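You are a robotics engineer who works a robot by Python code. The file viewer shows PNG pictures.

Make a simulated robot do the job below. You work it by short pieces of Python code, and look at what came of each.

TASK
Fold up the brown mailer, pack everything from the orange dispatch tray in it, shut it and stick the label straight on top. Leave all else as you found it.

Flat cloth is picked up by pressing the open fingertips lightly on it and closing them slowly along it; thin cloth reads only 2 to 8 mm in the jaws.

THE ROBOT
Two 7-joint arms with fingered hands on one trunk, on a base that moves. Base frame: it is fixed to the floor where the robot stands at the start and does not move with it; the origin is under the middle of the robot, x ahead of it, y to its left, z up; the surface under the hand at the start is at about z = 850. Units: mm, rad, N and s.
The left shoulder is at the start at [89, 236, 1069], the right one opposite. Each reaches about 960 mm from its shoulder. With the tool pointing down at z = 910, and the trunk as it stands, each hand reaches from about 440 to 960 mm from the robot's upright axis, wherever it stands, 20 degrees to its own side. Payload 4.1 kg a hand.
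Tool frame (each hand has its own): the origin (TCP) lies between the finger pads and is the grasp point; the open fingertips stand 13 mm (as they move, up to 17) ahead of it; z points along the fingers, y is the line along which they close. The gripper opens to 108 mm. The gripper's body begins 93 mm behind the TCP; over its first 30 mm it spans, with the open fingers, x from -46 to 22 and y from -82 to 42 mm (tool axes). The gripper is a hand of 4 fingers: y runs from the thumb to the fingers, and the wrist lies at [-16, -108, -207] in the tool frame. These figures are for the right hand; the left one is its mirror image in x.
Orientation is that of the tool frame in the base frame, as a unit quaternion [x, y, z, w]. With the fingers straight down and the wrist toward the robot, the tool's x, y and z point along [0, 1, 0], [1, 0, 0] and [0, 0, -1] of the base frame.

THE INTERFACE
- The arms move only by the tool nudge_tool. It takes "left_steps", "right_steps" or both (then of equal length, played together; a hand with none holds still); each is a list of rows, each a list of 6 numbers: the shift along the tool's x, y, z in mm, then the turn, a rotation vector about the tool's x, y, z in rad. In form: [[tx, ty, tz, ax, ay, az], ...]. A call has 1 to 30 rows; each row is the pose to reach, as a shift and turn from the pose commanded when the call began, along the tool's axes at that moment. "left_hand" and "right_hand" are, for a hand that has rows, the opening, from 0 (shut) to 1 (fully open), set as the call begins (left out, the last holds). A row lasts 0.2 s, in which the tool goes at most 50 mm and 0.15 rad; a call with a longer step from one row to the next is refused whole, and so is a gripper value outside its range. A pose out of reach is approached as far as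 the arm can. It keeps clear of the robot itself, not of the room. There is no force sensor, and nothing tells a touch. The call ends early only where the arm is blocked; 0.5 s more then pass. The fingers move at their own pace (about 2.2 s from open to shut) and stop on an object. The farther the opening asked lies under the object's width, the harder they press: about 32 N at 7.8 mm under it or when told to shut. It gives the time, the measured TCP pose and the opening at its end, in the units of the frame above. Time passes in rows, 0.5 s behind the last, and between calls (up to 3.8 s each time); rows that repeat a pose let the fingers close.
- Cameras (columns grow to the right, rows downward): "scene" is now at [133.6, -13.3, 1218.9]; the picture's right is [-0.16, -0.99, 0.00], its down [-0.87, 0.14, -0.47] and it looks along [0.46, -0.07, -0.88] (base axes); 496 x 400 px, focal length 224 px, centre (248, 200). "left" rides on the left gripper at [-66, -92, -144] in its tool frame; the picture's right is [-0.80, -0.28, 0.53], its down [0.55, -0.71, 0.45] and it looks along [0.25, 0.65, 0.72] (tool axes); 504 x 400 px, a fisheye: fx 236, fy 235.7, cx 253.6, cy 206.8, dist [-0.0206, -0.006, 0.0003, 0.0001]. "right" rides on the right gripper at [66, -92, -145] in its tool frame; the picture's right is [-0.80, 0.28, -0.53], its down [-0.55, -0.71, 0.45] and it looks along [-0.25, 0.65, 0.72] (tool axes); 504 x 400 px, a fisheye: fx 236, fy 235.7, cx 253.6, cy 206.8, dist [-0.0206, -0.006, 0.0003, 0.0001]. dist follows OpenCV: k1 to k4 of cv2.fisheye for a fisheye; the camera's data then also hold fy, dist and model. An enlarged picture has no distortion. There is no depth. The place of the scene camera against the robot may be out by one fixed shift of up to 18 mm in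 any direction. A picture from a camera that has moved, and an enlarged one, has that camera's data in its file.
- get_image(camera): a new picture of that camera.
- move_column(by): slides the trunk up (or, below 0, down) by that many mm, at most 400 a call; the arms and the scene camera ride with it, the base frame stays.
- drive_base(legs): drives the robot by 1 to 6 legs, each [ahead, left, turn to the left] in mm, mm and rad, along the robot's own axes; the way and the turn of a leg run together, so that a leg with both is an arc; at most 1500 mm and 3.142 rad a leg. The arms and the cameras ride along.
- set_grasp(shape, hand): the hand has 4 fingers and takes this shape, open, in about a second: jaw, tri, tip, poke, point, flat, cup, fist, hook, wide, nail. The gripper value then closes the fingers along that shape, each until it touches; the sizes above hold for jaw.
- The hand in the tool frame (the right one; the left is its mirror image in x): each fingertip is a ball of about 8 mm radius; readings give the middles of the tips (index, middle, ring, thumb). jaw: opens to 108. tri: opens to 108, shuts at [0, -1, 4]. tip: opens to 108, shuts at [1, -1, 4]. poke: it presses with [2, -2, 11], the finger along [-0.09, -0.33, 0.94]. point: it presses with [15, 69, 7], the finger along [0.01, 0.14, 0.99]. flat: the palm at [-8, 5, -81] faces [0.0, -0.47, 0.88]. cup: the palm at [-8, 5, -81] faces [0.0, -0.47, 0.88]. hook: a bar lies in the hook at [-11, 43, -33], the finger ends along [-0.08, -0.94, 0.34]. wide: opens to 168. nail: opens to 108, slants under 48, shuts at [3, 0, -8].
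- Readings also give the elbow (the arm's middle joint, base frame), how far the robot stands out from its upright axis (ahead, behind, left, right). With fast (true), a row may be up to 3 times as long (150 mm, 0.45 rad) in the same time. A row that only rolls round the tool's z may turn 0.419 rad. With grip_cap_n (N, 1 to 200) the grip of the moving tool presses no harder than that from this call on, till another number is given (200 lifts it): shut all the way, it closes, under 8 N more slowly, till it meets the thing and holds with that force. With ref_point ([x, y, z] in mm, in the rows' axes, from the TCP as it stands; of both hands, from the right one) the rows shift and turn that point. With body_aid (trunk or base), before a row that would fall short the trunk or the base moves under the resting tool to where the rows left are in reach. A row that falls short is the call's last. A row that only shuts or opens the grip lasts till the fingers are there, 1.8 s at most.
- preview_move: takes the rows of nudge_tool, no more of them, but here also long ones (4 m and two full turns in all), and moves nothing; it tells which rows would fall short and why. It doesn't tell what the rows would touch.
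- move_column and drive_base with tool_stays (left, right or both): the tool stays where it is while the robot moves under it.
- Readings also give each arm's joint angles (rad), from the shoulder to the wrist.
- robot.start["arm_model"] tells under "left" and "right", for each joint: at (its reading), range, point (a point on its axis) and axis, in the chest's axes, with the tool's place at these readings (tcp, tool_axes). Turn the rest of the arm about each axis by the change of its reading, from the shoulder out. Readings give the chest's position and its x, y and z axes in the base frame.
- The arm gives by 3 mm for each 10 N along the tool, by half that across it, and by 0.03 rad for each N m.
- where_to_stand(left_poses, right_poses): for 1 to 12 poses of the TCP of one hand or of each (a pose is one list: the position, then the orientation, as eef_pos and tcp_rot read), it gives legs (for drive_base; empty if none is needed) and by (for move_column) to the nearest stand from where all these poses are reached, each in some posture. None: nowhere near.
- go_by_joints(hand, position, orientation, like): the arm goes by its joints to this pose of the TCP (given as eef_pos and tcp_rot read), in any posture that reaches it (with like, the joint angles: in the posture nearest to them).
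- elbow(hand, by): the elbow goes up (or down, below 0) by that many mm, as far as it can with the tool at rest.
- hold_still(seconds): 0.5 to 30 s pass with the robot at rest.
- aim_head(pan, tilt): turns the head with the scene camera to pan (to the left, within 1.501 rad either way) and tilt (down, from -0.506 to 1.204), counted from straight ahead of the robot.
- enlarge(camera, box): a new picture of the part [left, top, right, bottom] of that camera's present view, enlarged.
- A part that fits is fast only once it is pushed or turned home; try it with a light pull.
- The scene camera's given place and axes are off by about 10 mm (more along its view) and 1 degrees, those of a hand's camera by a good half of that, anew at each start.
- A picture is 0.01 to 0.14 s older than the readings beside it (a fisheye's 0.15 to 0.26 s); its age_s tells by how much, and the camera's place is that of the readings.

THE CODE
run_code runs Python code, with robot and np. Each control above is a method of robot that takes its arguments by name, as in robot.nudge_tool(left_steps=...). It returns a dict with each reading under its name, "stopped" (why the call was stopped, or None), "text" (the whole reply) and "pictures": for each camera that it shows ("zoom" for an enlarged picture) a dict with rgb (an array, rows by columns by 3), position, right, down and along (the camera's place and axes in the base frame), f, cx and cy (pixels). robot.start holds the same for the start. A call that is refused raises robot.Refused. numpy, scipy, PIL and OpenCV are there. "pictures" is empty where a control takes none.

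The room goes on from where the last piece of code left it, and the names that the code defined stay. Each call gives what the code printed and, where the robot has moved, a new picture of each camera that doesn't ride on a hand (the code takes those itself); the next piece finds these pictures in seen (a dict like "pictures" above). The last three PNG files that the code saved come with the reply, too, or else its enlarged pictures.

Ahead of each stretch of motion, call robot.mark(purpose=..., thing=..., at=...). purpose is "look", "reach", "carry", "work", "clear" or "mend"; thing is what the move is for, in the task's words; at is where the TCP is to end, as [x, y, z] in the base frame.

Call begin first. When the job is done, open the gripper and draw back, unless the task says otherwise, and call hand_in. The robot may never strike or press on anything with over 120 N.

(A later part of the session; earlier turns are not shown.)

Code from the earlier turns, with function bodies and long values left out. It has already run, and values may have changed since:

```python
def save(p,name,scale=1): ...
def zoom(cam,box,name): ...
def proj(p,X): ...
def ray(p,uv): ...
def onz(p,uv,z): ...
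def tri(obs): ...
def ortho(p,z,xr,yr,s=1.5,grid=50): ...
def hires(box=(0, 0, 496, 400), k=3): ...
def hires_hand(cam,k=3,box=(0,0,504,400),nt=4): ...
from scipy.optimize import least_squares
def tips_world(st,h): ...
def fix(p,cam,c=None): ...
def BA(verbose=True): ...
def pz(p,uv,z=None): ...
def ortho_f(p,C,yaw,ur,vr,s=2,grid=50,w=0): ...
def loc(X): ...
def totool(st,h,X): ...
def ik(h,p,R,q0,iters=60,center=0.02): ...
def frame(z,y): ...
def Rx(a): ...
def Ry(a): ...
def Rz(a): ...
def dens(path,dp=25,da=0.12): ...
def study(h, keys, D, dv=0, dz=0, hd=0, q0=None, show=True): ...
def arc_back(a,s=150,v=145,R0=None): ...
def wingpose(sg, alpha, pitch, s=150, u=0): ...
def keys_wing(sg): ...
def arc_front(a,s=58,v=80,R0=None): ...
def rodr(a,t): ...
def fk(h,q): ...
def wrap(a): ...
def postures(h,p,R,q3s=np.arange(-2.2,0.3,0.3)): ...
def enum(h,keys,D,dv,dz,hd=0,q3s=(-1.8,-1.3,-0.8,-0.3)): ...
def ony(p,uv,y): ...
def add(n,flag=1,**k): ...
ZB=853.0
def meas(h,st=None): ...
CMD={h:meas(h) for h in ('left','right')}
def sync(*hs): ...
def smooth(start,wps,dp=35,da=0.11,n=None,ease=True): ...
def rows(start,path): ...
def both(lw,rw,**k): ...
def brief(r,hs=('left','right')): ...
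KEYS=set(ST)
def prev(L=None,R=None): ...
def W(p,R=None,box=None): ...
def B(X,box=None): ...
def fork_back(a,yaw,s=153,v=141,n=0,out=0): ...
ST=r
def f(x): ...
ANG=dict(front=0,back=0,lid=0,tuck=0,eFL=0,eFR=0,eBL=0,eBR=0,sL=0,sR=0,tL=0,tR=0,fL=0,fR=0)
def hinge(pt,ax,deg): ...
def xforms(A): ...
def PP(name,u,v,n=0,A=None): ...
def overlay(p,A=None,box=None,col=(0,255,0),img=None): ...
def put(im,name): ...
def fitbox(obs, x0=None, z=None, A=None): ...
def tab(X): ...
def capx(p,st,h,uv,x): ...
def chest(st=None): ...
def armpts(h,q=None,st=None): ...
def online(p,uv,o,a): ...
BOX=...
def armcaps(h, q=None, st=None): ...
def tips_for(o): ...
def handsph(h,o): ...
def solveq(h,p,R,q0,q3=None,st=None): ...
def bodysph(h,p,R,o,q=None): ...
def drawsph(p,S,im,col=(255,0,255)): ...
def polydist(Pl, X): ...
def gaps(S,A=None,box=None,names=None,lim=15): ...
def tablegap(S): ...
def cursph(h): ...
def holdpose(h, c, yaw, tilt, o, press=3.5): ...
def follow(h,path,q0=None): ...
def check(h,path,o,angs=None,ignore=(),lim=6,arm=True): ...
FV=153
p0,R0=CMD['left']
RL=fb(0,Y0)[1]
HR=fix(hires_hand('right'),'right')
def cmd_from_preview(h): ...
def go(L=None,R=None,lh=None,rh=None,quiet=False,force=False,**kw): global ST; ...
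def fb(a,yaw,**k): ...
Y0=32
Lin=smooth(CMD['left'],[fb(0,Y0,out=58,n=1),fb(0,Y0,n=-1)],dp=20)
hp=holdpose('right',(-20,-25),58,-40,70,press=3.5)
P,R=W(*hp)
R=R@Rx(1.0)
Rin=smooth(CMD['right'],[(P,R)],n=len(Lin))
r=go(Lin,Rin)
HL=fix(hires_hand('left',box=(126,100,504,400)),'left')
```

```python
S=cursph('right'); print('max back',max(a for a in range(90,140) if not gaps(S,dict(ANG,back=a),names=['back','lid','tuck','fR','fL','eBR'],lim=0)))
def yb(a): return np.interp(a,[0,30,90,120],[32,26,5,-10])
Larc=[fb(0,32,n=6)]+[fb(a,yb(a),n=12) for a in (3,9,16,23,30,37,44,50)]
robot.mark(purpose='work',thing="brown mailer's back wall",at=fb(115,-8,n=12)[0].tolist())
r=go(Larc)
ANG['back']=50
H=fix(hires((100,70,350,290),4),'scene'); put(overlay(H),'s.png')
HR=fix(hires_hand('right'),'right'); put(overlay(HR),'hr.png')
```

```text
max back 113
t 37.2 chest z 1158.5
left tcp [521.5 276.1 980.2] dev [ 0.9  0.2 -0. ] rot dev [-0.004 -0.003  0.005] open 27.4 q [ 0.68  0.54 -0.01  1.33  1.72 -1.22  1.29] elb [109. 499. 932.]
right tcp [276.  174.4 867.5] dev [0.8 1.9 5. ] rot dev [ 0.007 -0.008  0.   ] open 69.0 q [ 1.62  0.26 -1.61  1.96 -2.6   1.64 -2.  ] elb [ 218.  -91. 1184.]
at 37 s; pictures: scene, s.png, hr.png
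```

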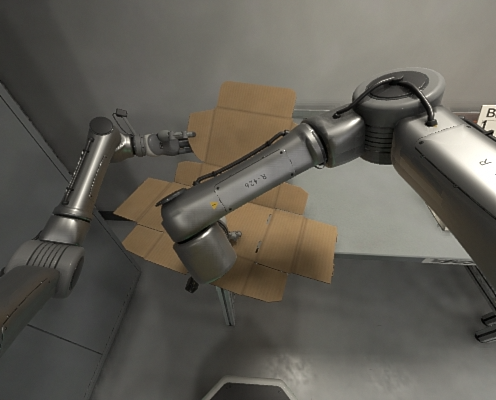

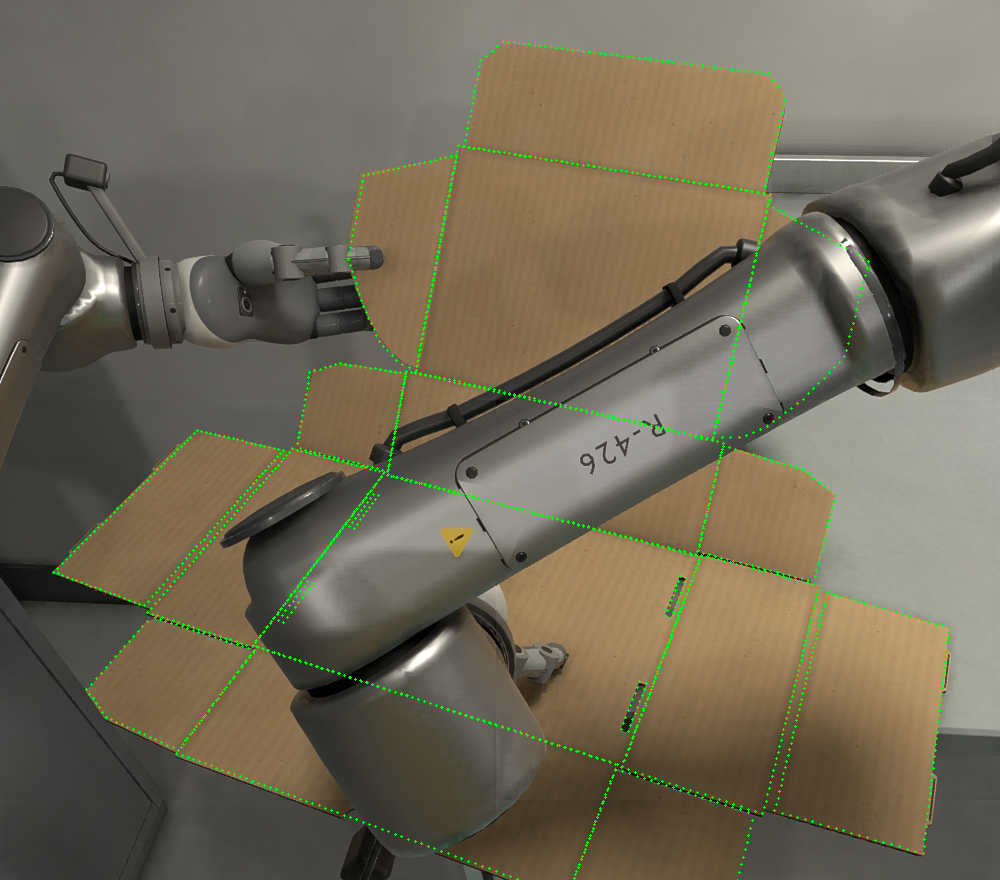

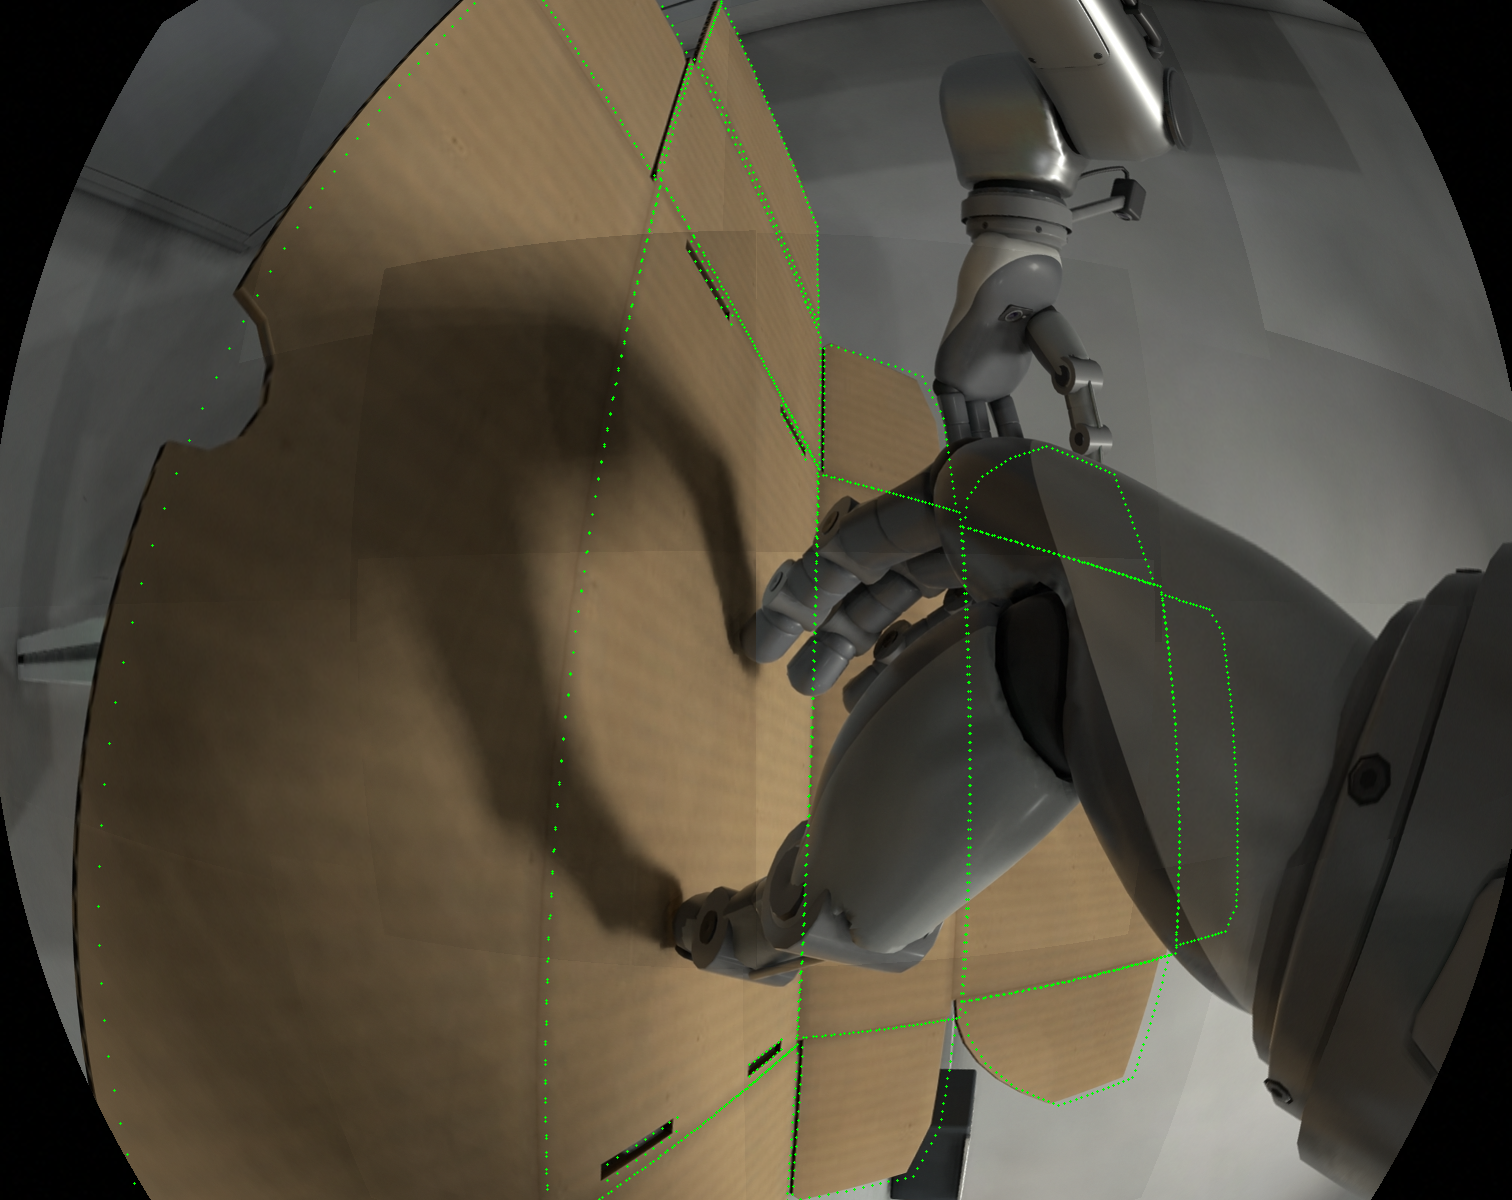

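```python
Larc=[fb(a,yb(a),n=12) for a in (54,61,68,75,82,89,96,103,109,113)]
r=go(Larc)
ANG['back']=112
H=fix(hires((100,0,400,290),4),'scene'); put(overlay(H),'s.png')
HR=fix(hires_hand('right'),'right'); put(overlay(HR),'hr.png')
HL=fix(hires_hand('left'),'left'); put(overlay(HL),'hl.png')
```

```text
t 39.7 chest z 1159.2
left tcp [367.1 331.5 993.8] dev [0.6 2.3 1.9] rot dev [-0.004  0.004  0.006] open 26.8 q [ 0.37  0.44  0.34  1.69  1.96 -1.35  0.19] elb [ 10. 504. 852.]
right tcp [275.8 174.5 866.4] dev [0.6 2.  3.9] rot dev [ 0.001 -0.003  0.002] open 68.2 q [ 1.62  0.26 -1.61  1.95 -2.59  1.63 -2.01] elb [ 218.  -91. 1184.]
at 40 s; pictures: scene, s.png, hr.png, hl.png
```

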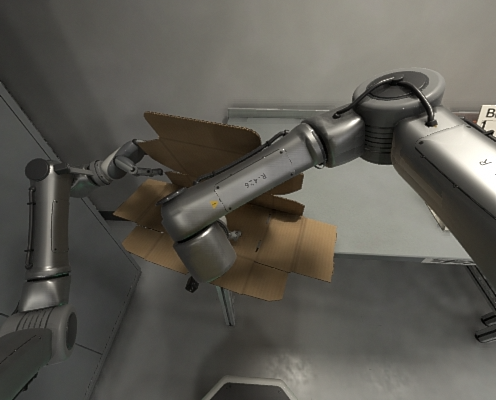

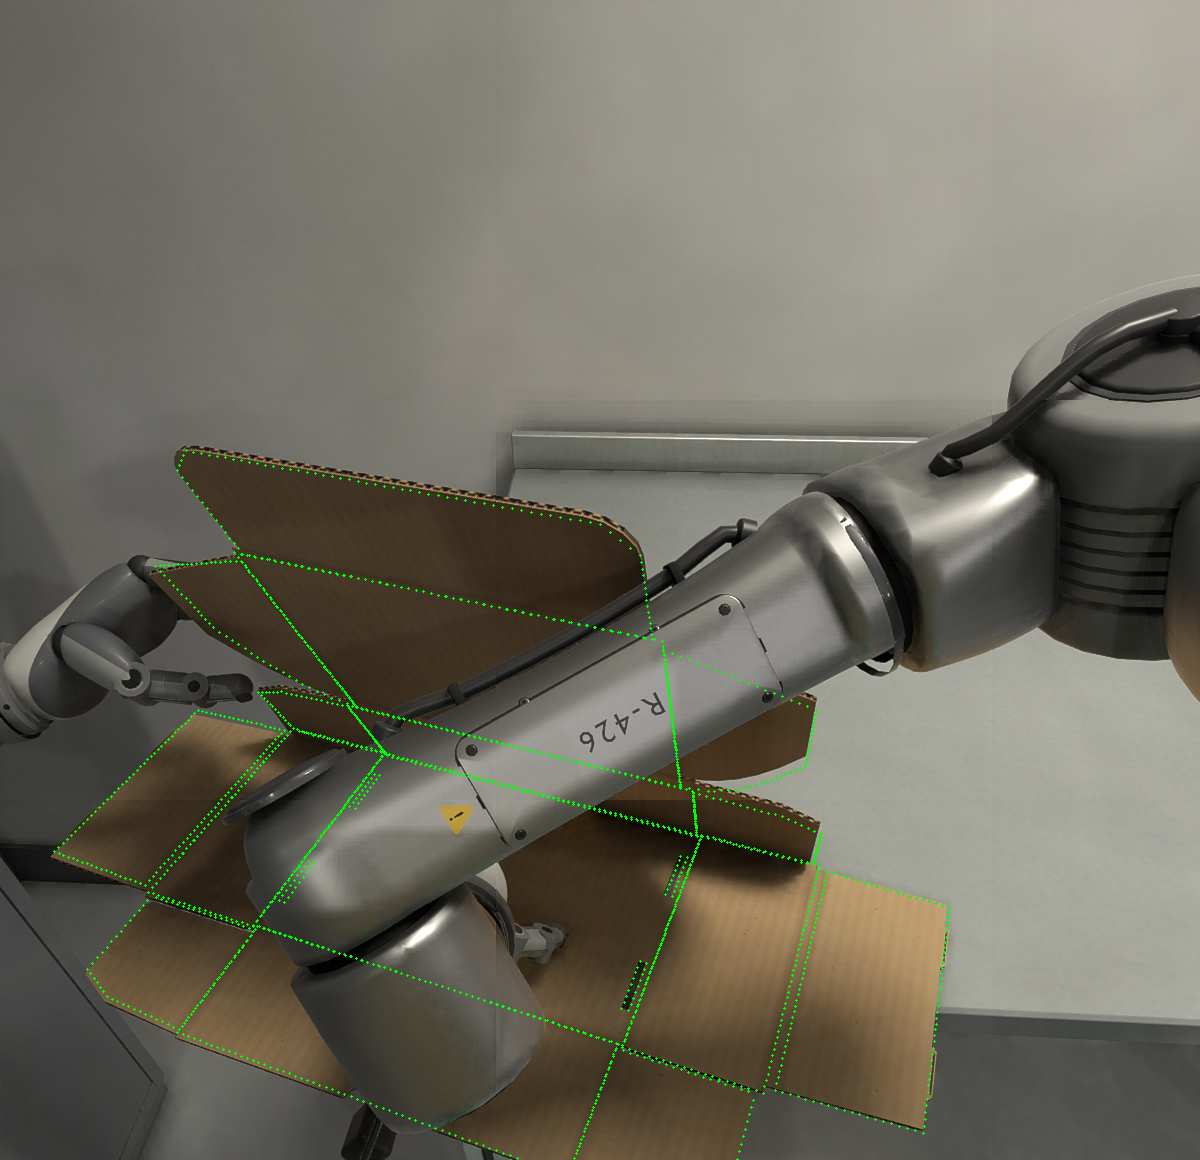

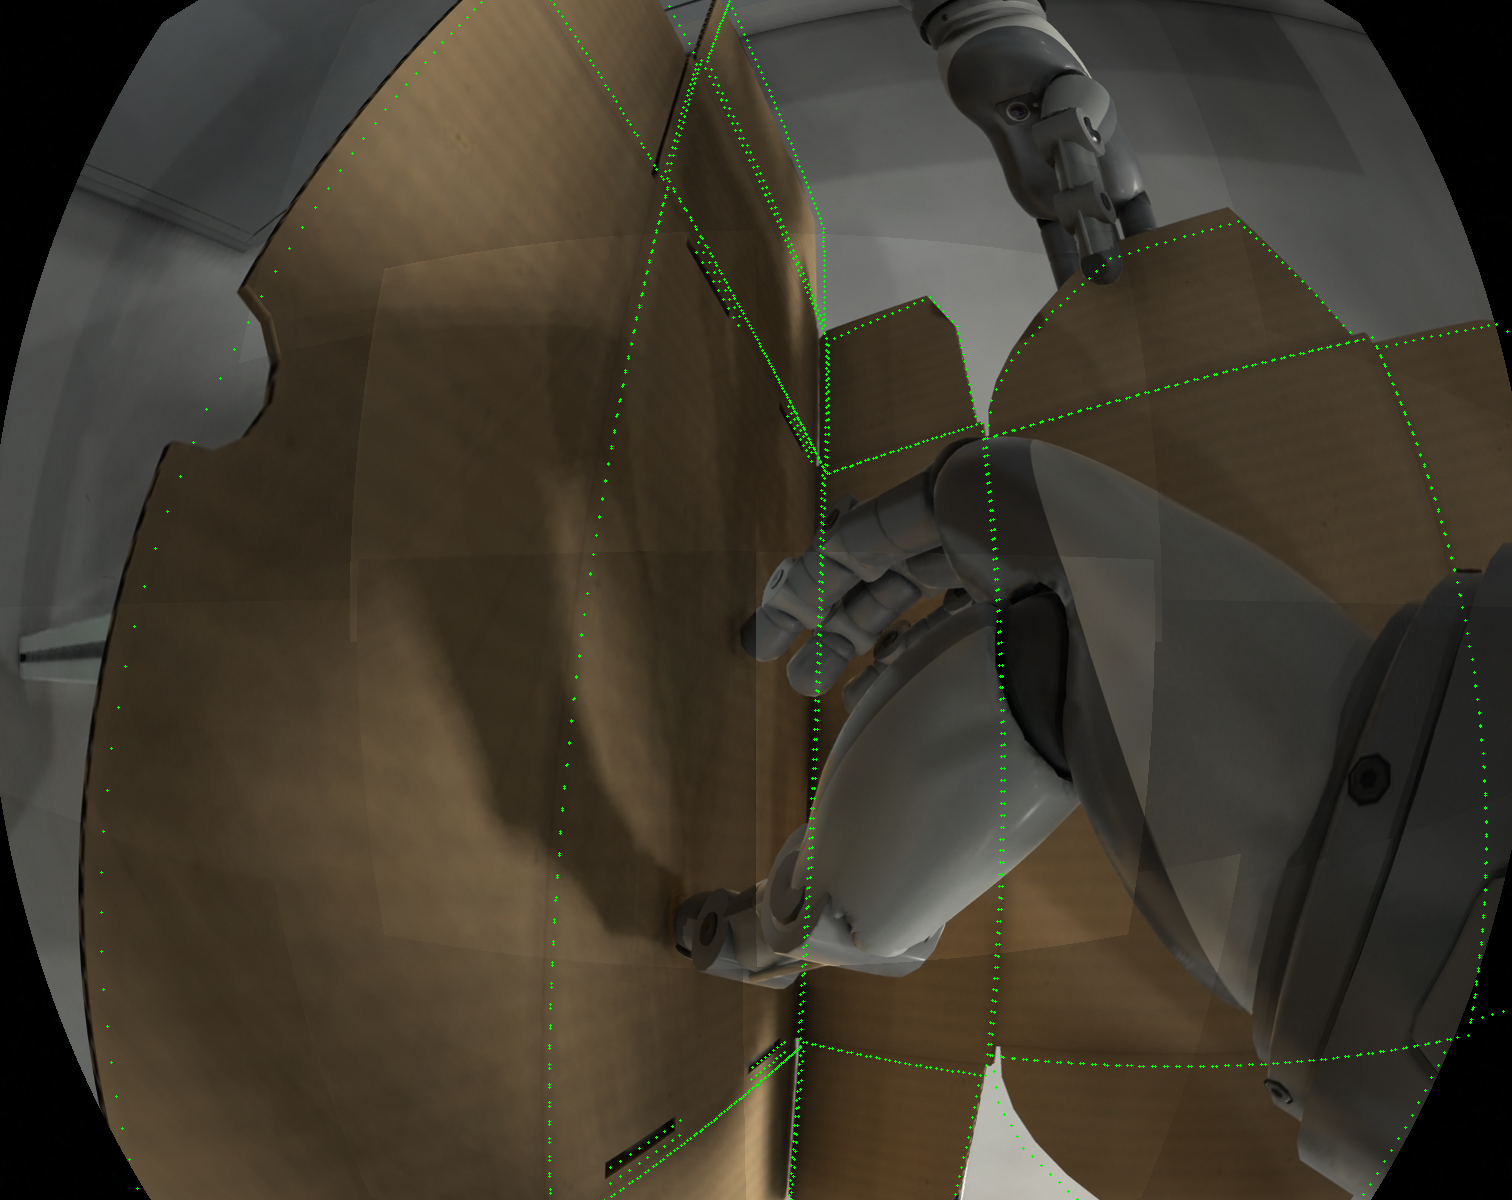

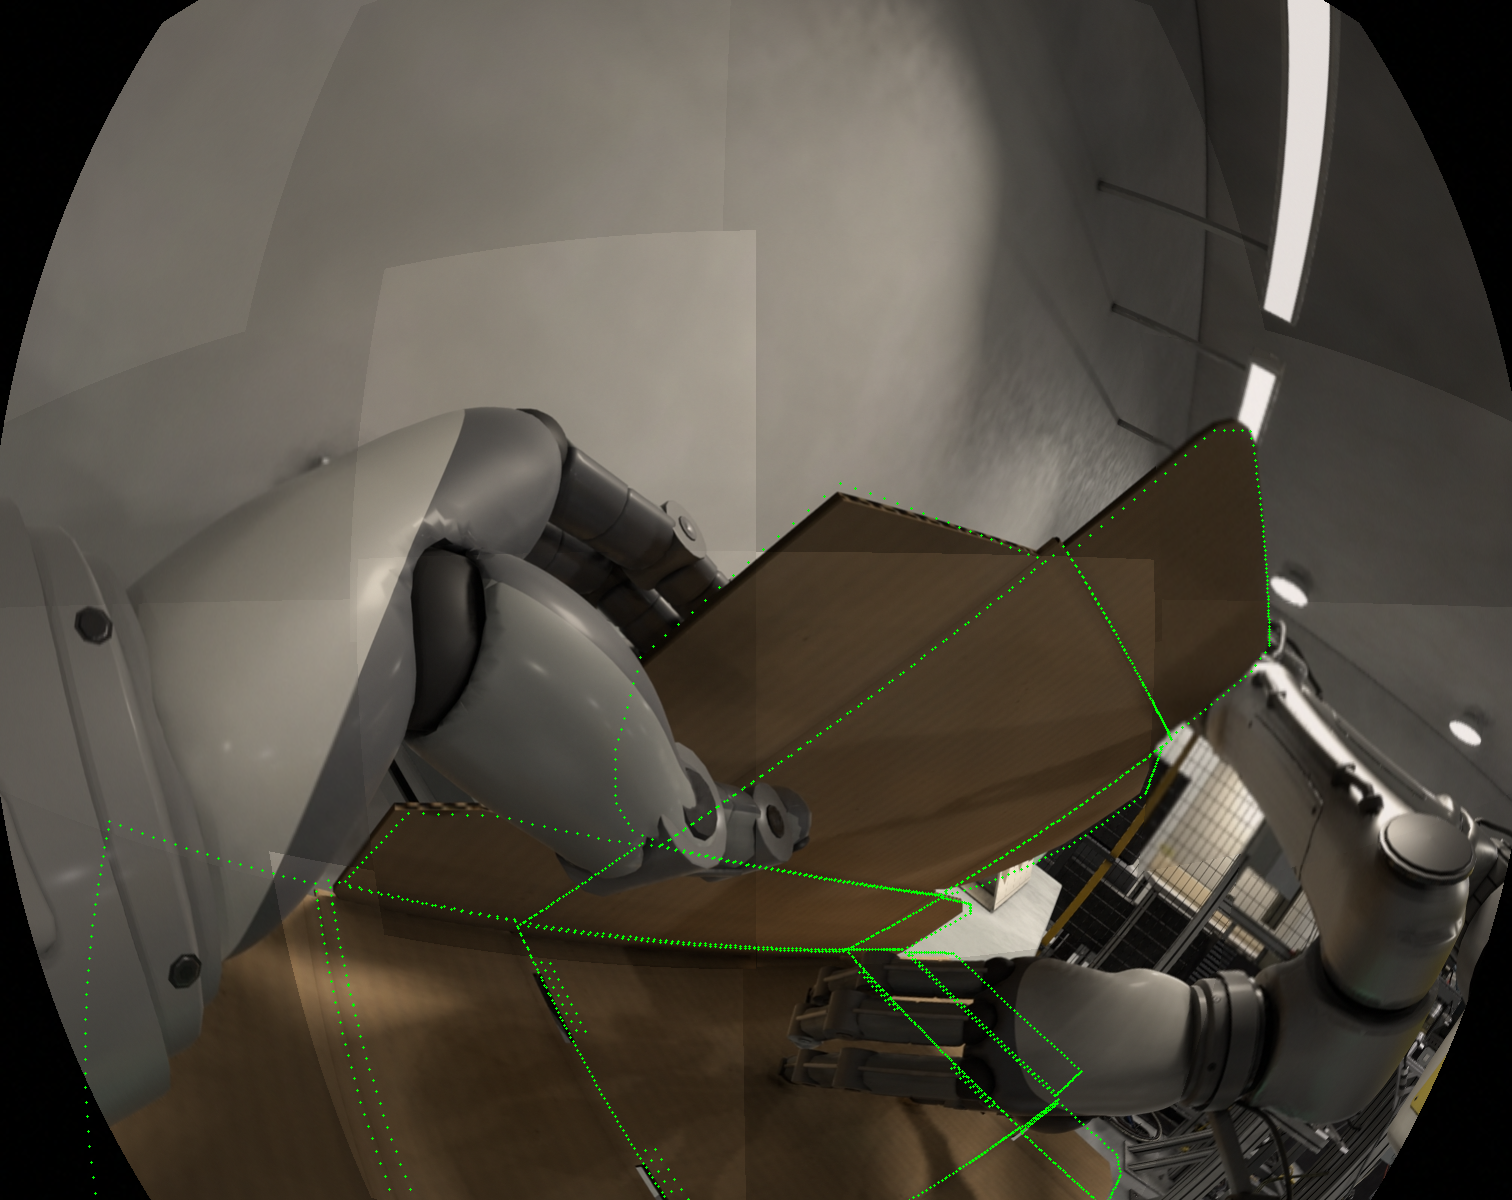

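```python
r=go([fb(a,yb(a),n=n) for a,n in ((110,9),(105,5),(99,2),(94,0),(90,0))],lh=0.6)
def fitang(obs,keys,A=None,fitpose=False):
    # obs: (picture, panel, (u,v), pixel)
    A=dict(ANG if A is None else A); x0=[A[k] for k in keys]+([BOX[0][0],BOX[0][1],BOX[1]] if fitpose else [])
    def un(x):
        a=dict(A,**dict(zip(keys,x))); b=[np.array([x[-3],x[-2],ZB]),x[-1]] if fitpose else BOX; return a,b
    def f(x):
        a,b=un(x); T=xforms(a)
        return np.r_[np.concatenate([(proj(p,W((T[n]@[u,v,-0.7,1])[:3],box=b))-uv) for p,n,(u,v),uv in obs]),(np.array(x)-x0)*0.01]
    s=least_squares(f,x0); a,b=un(s.x); print({k:round(a[k],1) for k in keys},b[0].round(1),round(b[1],2),'res',s.fun[:2*len(obs)].round(0))
    return a,b
ANG['back']=90
H=fix(hires((100,0,400,290),4),'scene'); put(overlay(H),'s.png')
HL=fix(hires_hand('left'),'left'); put(overlay(HL),'hl.png')
```

```text
t 41.9 chest z 1159.2
left tcp [ 434.9  307.  1009.4] dev [0.4 1.3 0.4] rot dev [-0.005  0.002  0.004] open 64.1 q [ 0.52  0.49  0.21  1.51  1.9  -1.29  0.59] elb [ 63. 502. 890.]
right tcp [275.5 174.7 866.7] dev [0.3 2.2 4.2] rot dev [ 0.005 -0.005  0.002] open 69.3 q [ 1.62  0.26 -1.61  1.96 -2.6   1.63 -2.  ] elb [ 218.  -91. 1184.]
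at 42 s; pictures: scene, s.png, hl.png
```

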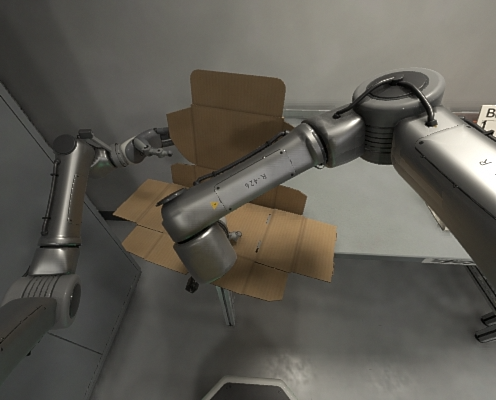

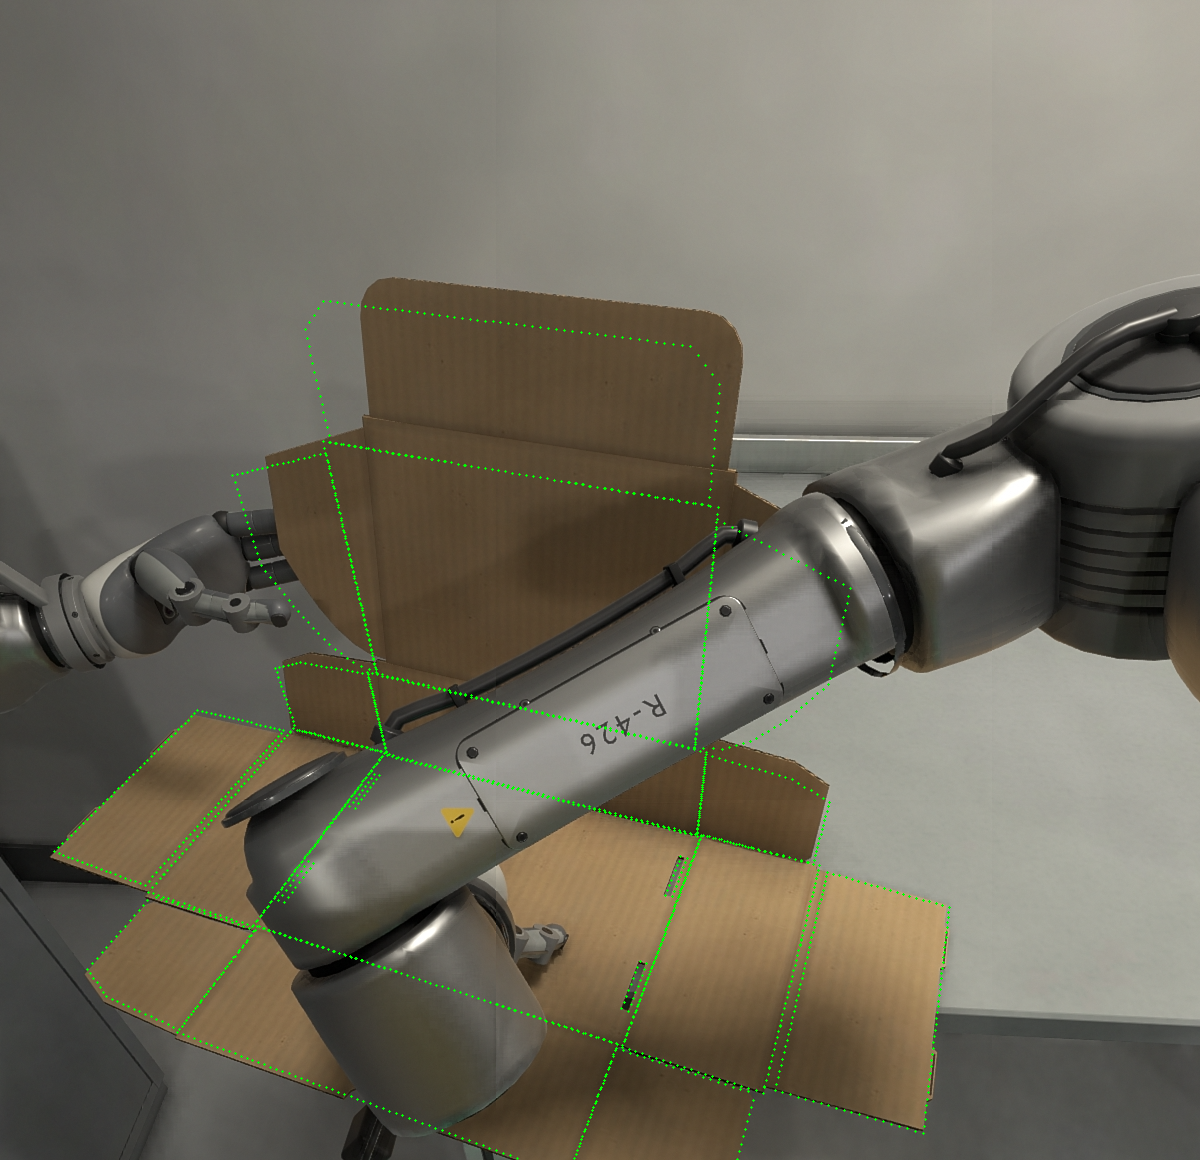

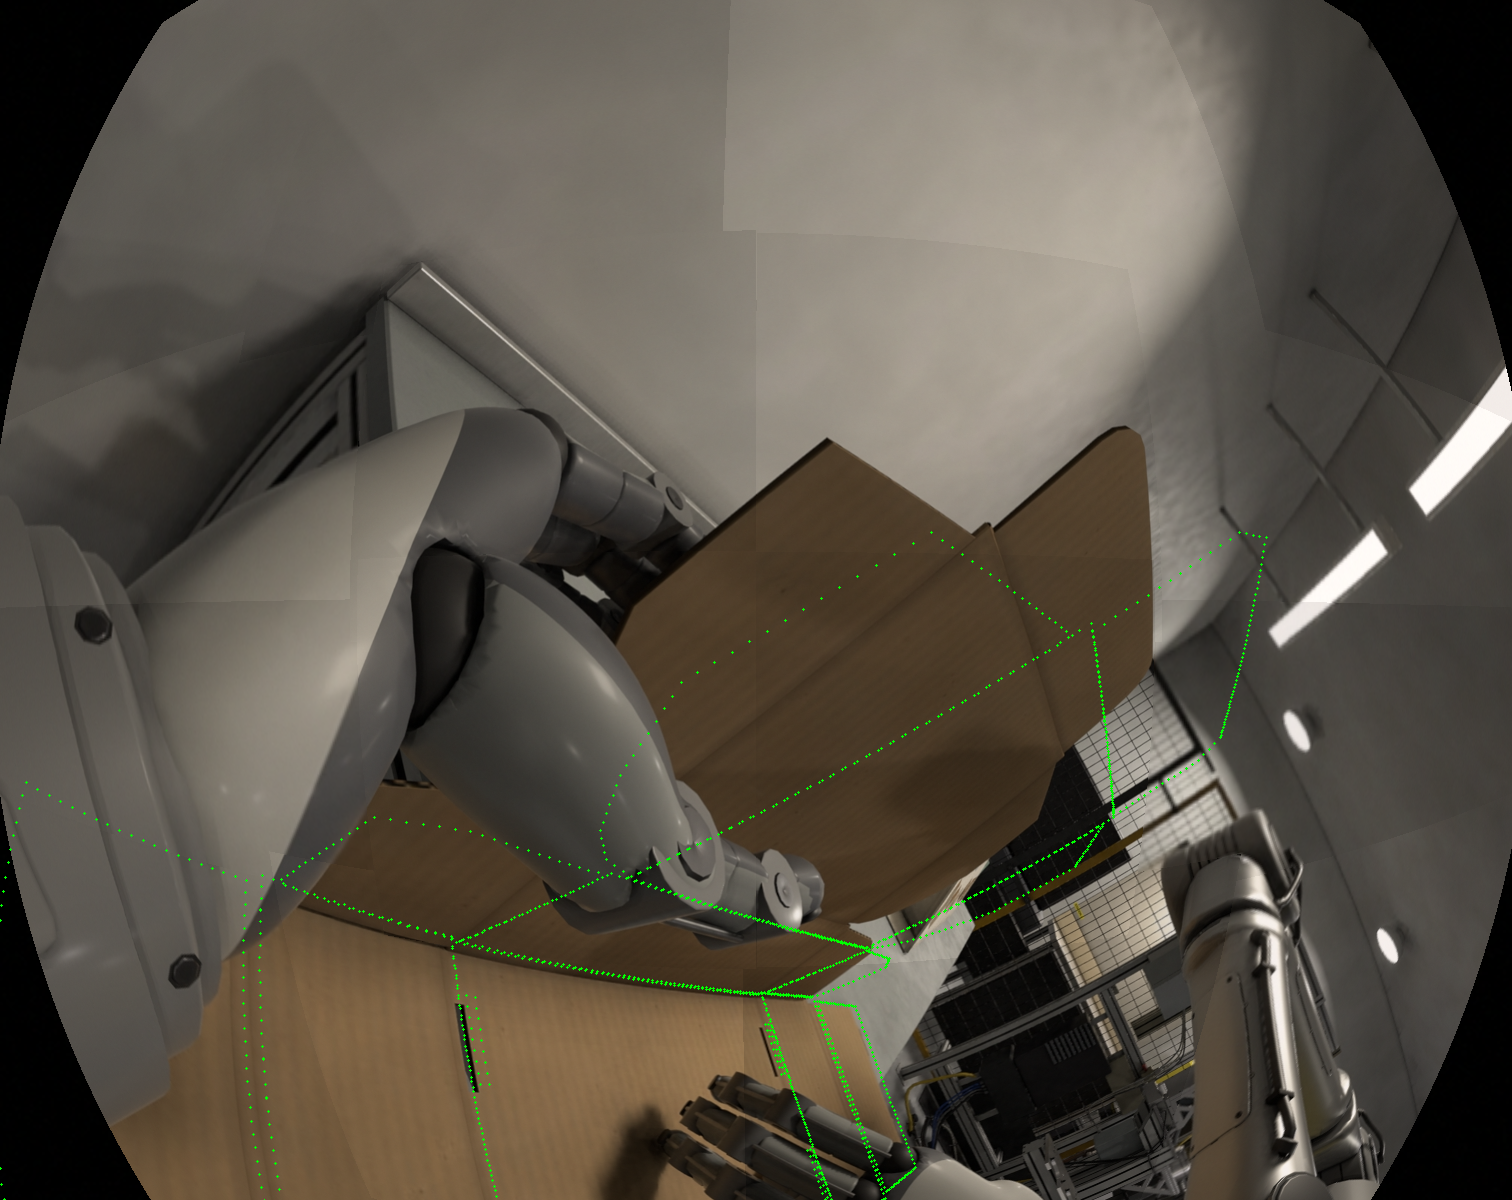

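```python
r=go([fb(a,yb(a),n=0) for a in (87,82,77,73)],lh=0.9)
H=fix(hires((100,0,400,290),4),'scene')
ANG['back']=65; put(overlay(H),'s.png')
HL=fix(hires_hand('left'),'left'); put(overlay(HL),'hl.png')
```

```text
t 43.2 chest z 1159.2
left tcp [ 475.5  293.6 1002.5] dev [-2.1  2.8  0.3] rot dev [0.    0.005 0.   ] open 99.6 q [ 0.6   0.52  0.11  1.41  1.83 -1.26  0.88] elb [ 88. 505. 908.]
right tcp [275.3 174.7 866.9] dev [0.1 2.2 4.4] rot dev [ 0.003 -0.007 -0.001] open 71.0 q [ 1.62  0.26 -1.61  1.95 -2.6   1.64 -2.  ] elb [ 219.  -91. 1183.]
at 43 s; pictures: scene, s.png, hl.png
```

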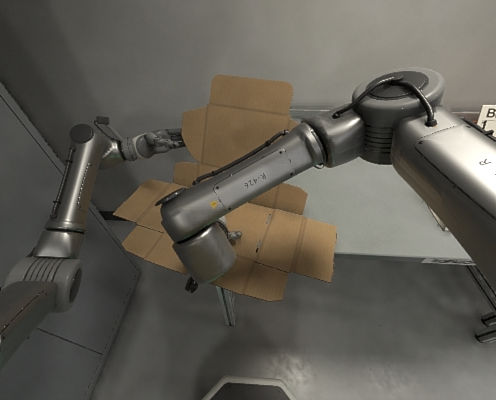

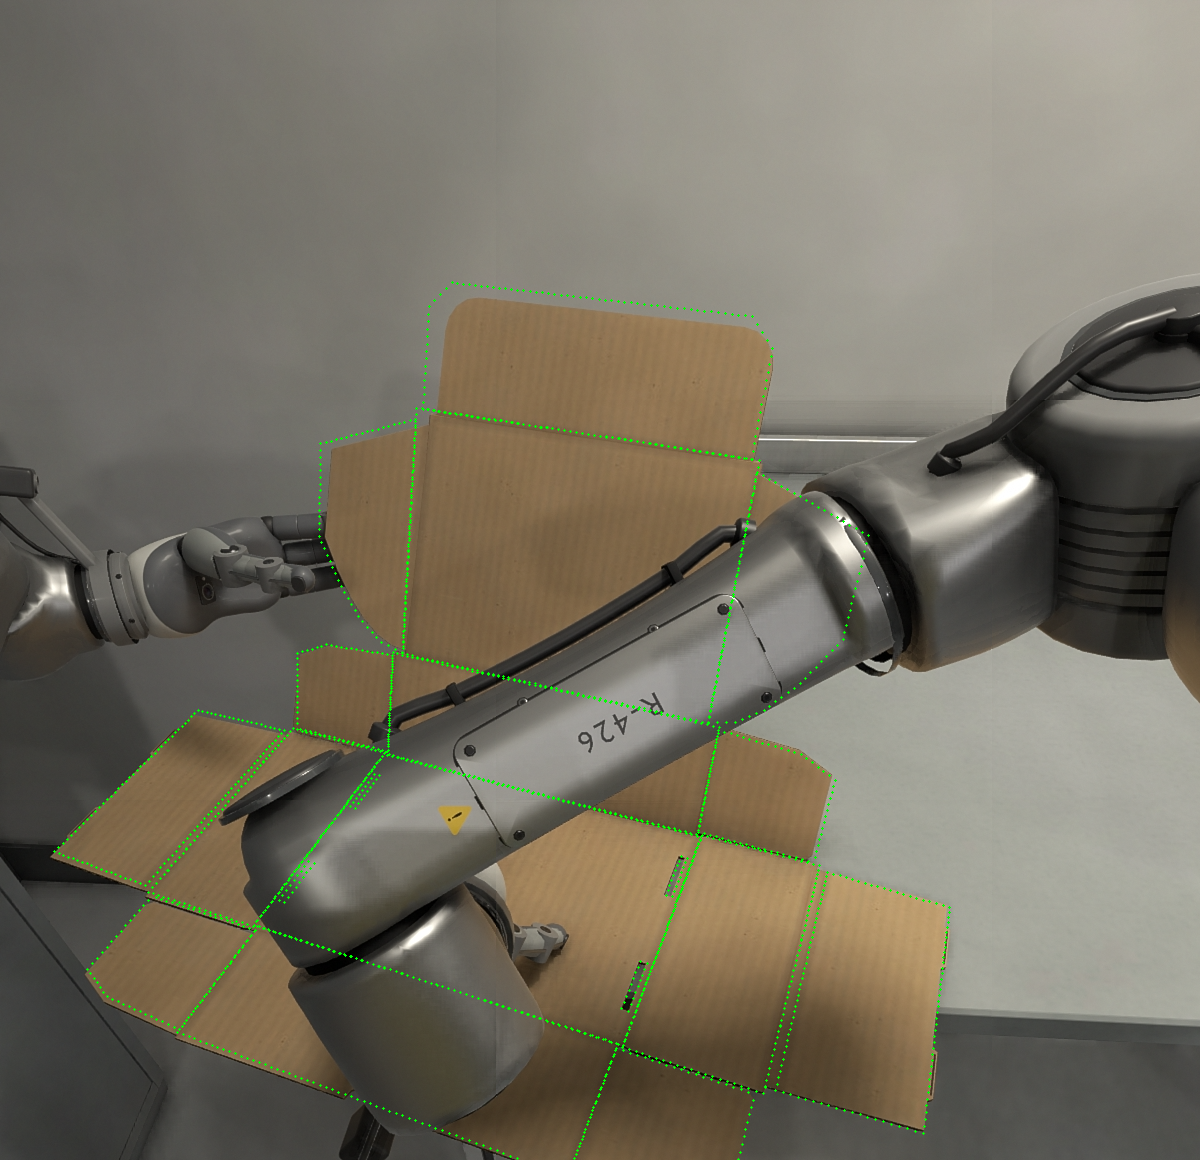

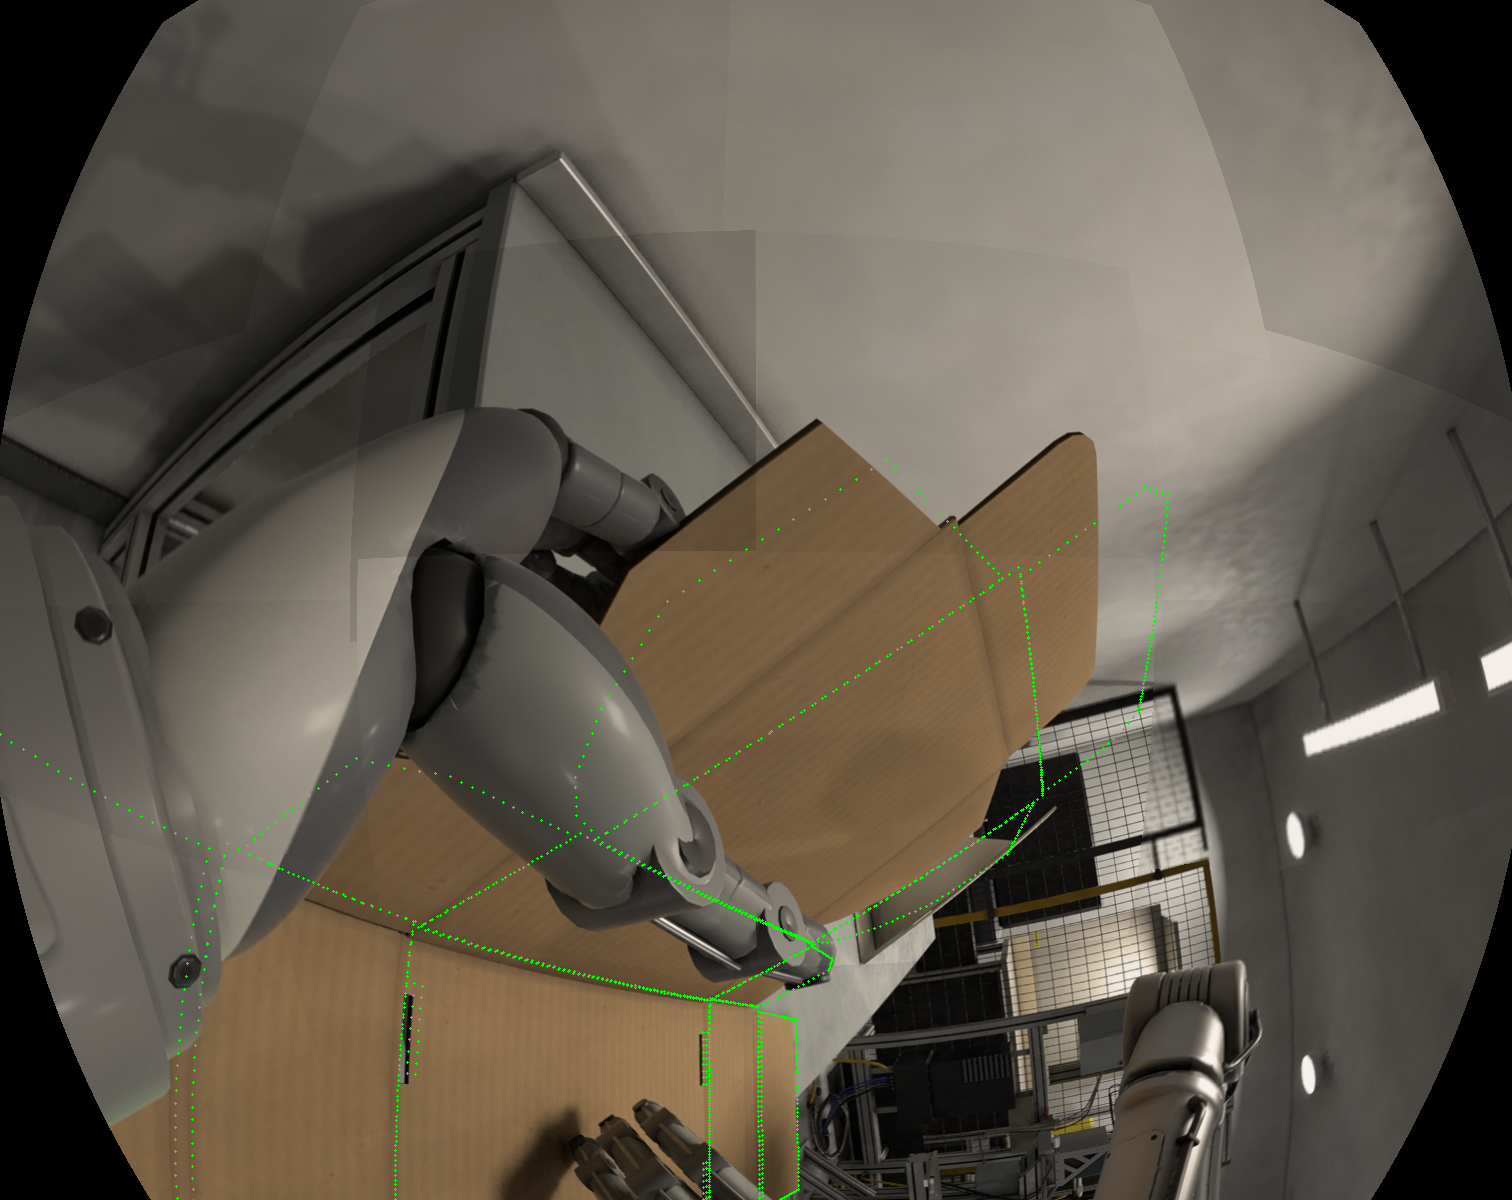

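```python
A_,b_=fitang([(HL,'fL',(306.5,190.5),(819,421)),(HL,'lid',(339,117),(952,518)),(H,'lid',(339,117),(430,414)),(H,'fL',(306.5,190.5),(330,450)),(H,'lid',(339,-117),(759,461)),(H,'eBR',(151.5,-207.5),(833,776)),(H,'eBL',(163.5,182),(329,646))],['back','lid'])
print(gaps(cursph('left'),A_,lim=20))
z=zoom('left',[170,130,270,220],'z1.png')
z=zoom('scene',[130,105,210,170],'z2.png')
HR=fix(hires_hand('right'),'right'); put(overlay(HR,A_),'hr.png')
```

```text
{'back': np.float64(67.1), 'lid': np.float64(-14.1)} [302.3 189.6 853. ] -19.09 res [ 7. -2.  2. -0.  9.  3. 12. -1.  7.  6.  2.  5. -4. -1.]
{'fL': (-2.8, 6)}
at 43 s; pictures: z1.png, z2.png, hr.png
```

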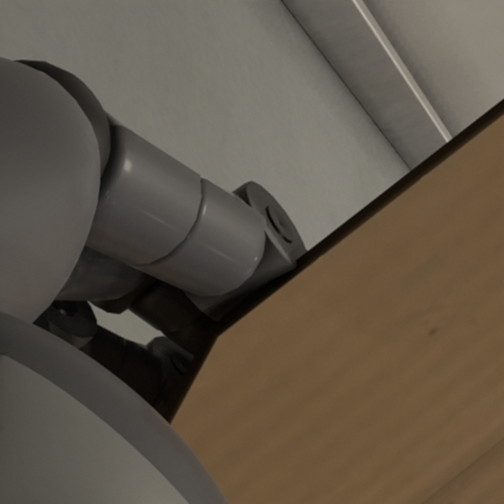

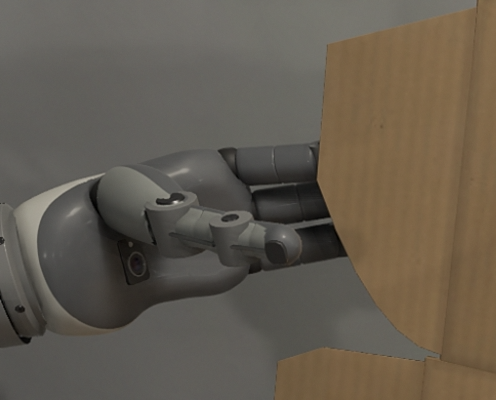

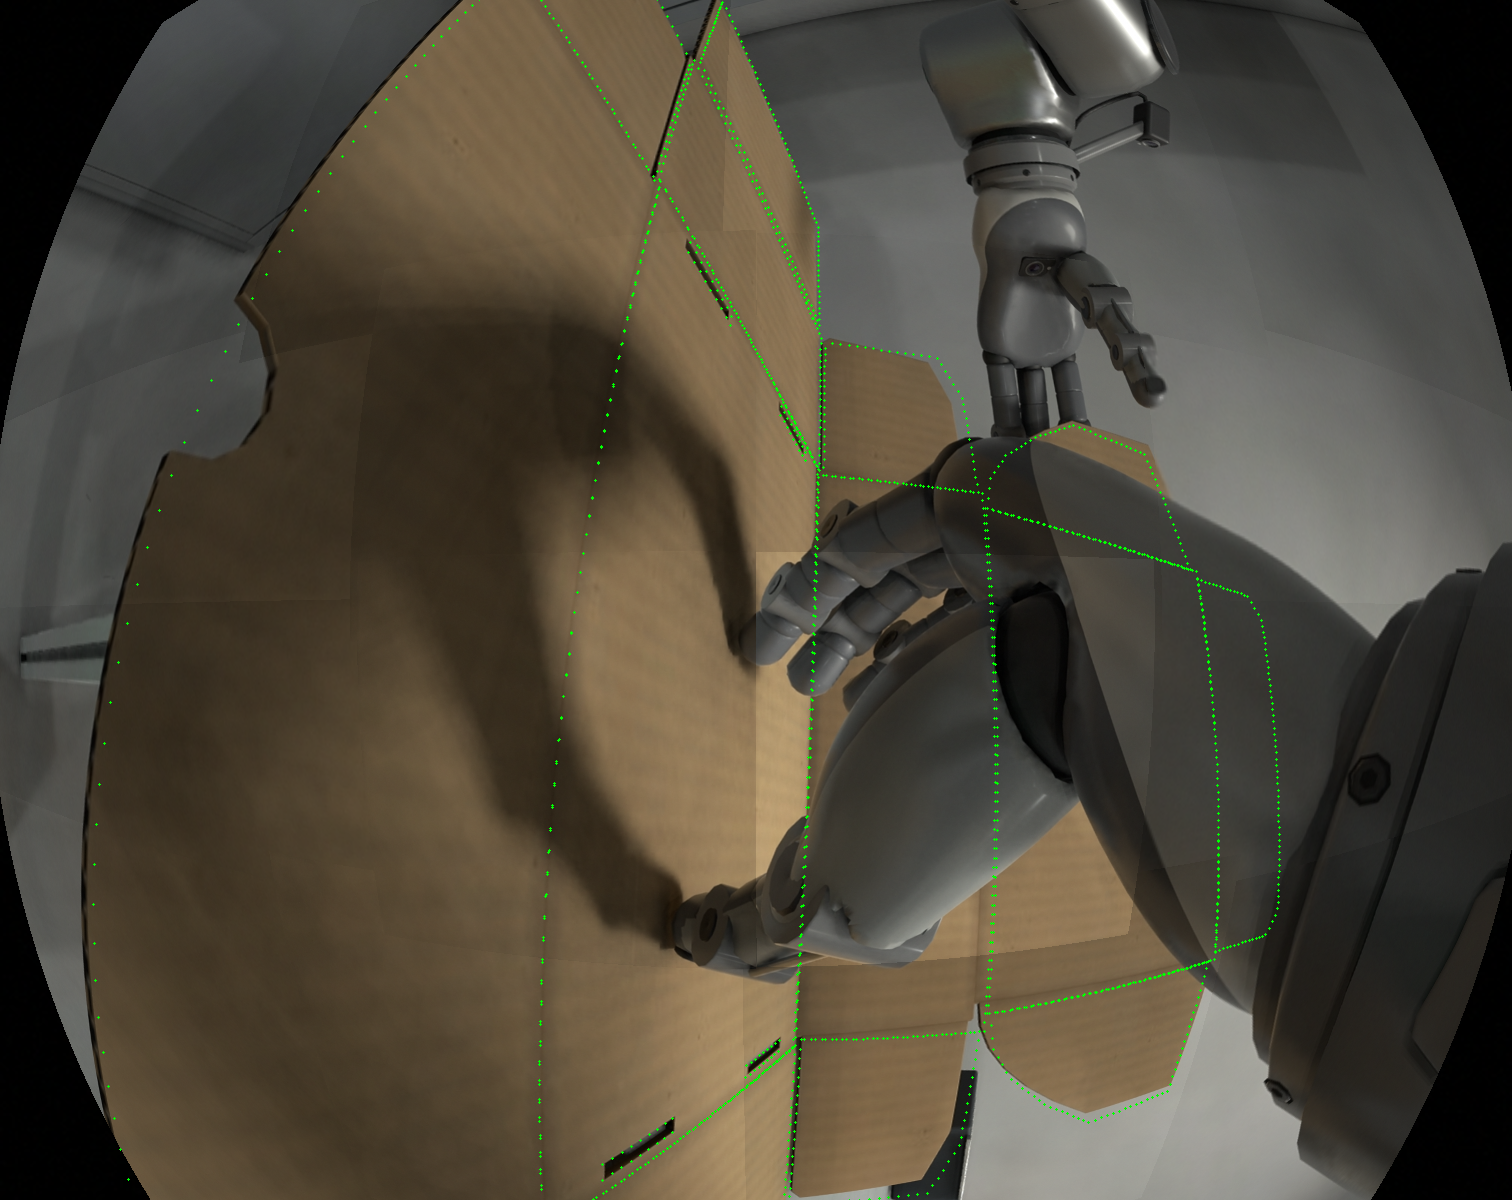

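```python
ANG.update(back=59,lid=0)
hp=holdpose('right',(40,-258),42,0,60,press=3.5); P,R=W(*hp)
print('tips',[tab(P+R@t) for t in tips_for(60)],[B(P+R@t).round() for t in tips_for(60)])
c0=CMD['right']
Rp=smooth(c0,[(c0[0]+[0,-5,22],c0[1]),(P+[-15,40,40],R),(P+[0,0,10],R)],dp=38,da=0.13)+[(P+[0,0,2],R),(P,R)]
qs=check('right',Rp[:-2],65); S=bodysph('right',P,R,60,qs[-1][0])
print([ (a,gaps(S,dict(ANG,back=a),names=['back','lid','tuck','fR','eBR'],lim=25)) for a in (90,120,140,160)])
def fb2(a,roll,yaw,o=28,s=156,v=FV):
    # fingers' pads on the flap's outer face at wall angle a; the hand rolled by 'roll'
    R=Ry(-roll)@Rz(yaw)@frame([0,-1,0],[0,0,-1]); nrm=Ry(-a)@[0,0,1]; T=tips_for(o)[:3]*[-1,1,1]
    n=-9.5-(T@R.T@nrm).max()
    return W(np.array([87,0,0])+Ry(-a)@[s,v,n],R)
AA=[(70,73),(77,77),(85,84),(93,91),(101,98),(109,104),(117,110),(125,116),(132,121),(138,125),(142,128)]
Larc=[fb2(a,ro,np.interp(a,[70,90,142],[12,5,-20]),o=40) for a,ro in AA]
check('left',Larc,40,[dict(ANG,back=a) for a,_ in AA],ignore=['fL'],lim=20)
prev(R=Rp); prev(L=Larc)
```

```text
tips [array([  77.6, -287.1]), array([  85.8, -304.2]), array([  93.5, -320.5]), array([  14.5, -331.6])] [array([  62., -226.,    5.]), array([  75., -240.,    5.]), array([  87., -253.,    9.]), array([  14., -286.,    6.])]
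right 10 rows; tight: {'table': (8.3, 0, 9)} | q end [ 1.6   1.17 -1.79  2.2  -2.3   0.79 -1.85] elbow y -394.0 -56.0
[(90, {'eBR': (8.8, 6)}), (120, {'eBR': (1.3, 5)}), (140, {'eBR': (3.3, 2)}), (160, {'eBR': (6.8, 1)})]
left 11 rows; tight: {} | q end [ 0.19  0.39  0.41  1.82  1.95 -1.36 -0.18] elbow y 498.0 515.0
every row is in reach
right fingertips at the last pose, as now bent (base frame): [[291.0, -42.0, 858.0], [299.0, -58.0, 858.0], [307.0, -76.0, 862.0], [219.0, -88.0, 859.0]]
every row is in reach
left fingertips at the last pose, as now bent (base frame): [[351.0, 328.0, 984.0], [359.0, 332.0, 968.0], [372.0, 338.0, 956.0], [274.0, 361.0, 901.0]]
at 43 s; pictures: scene
```

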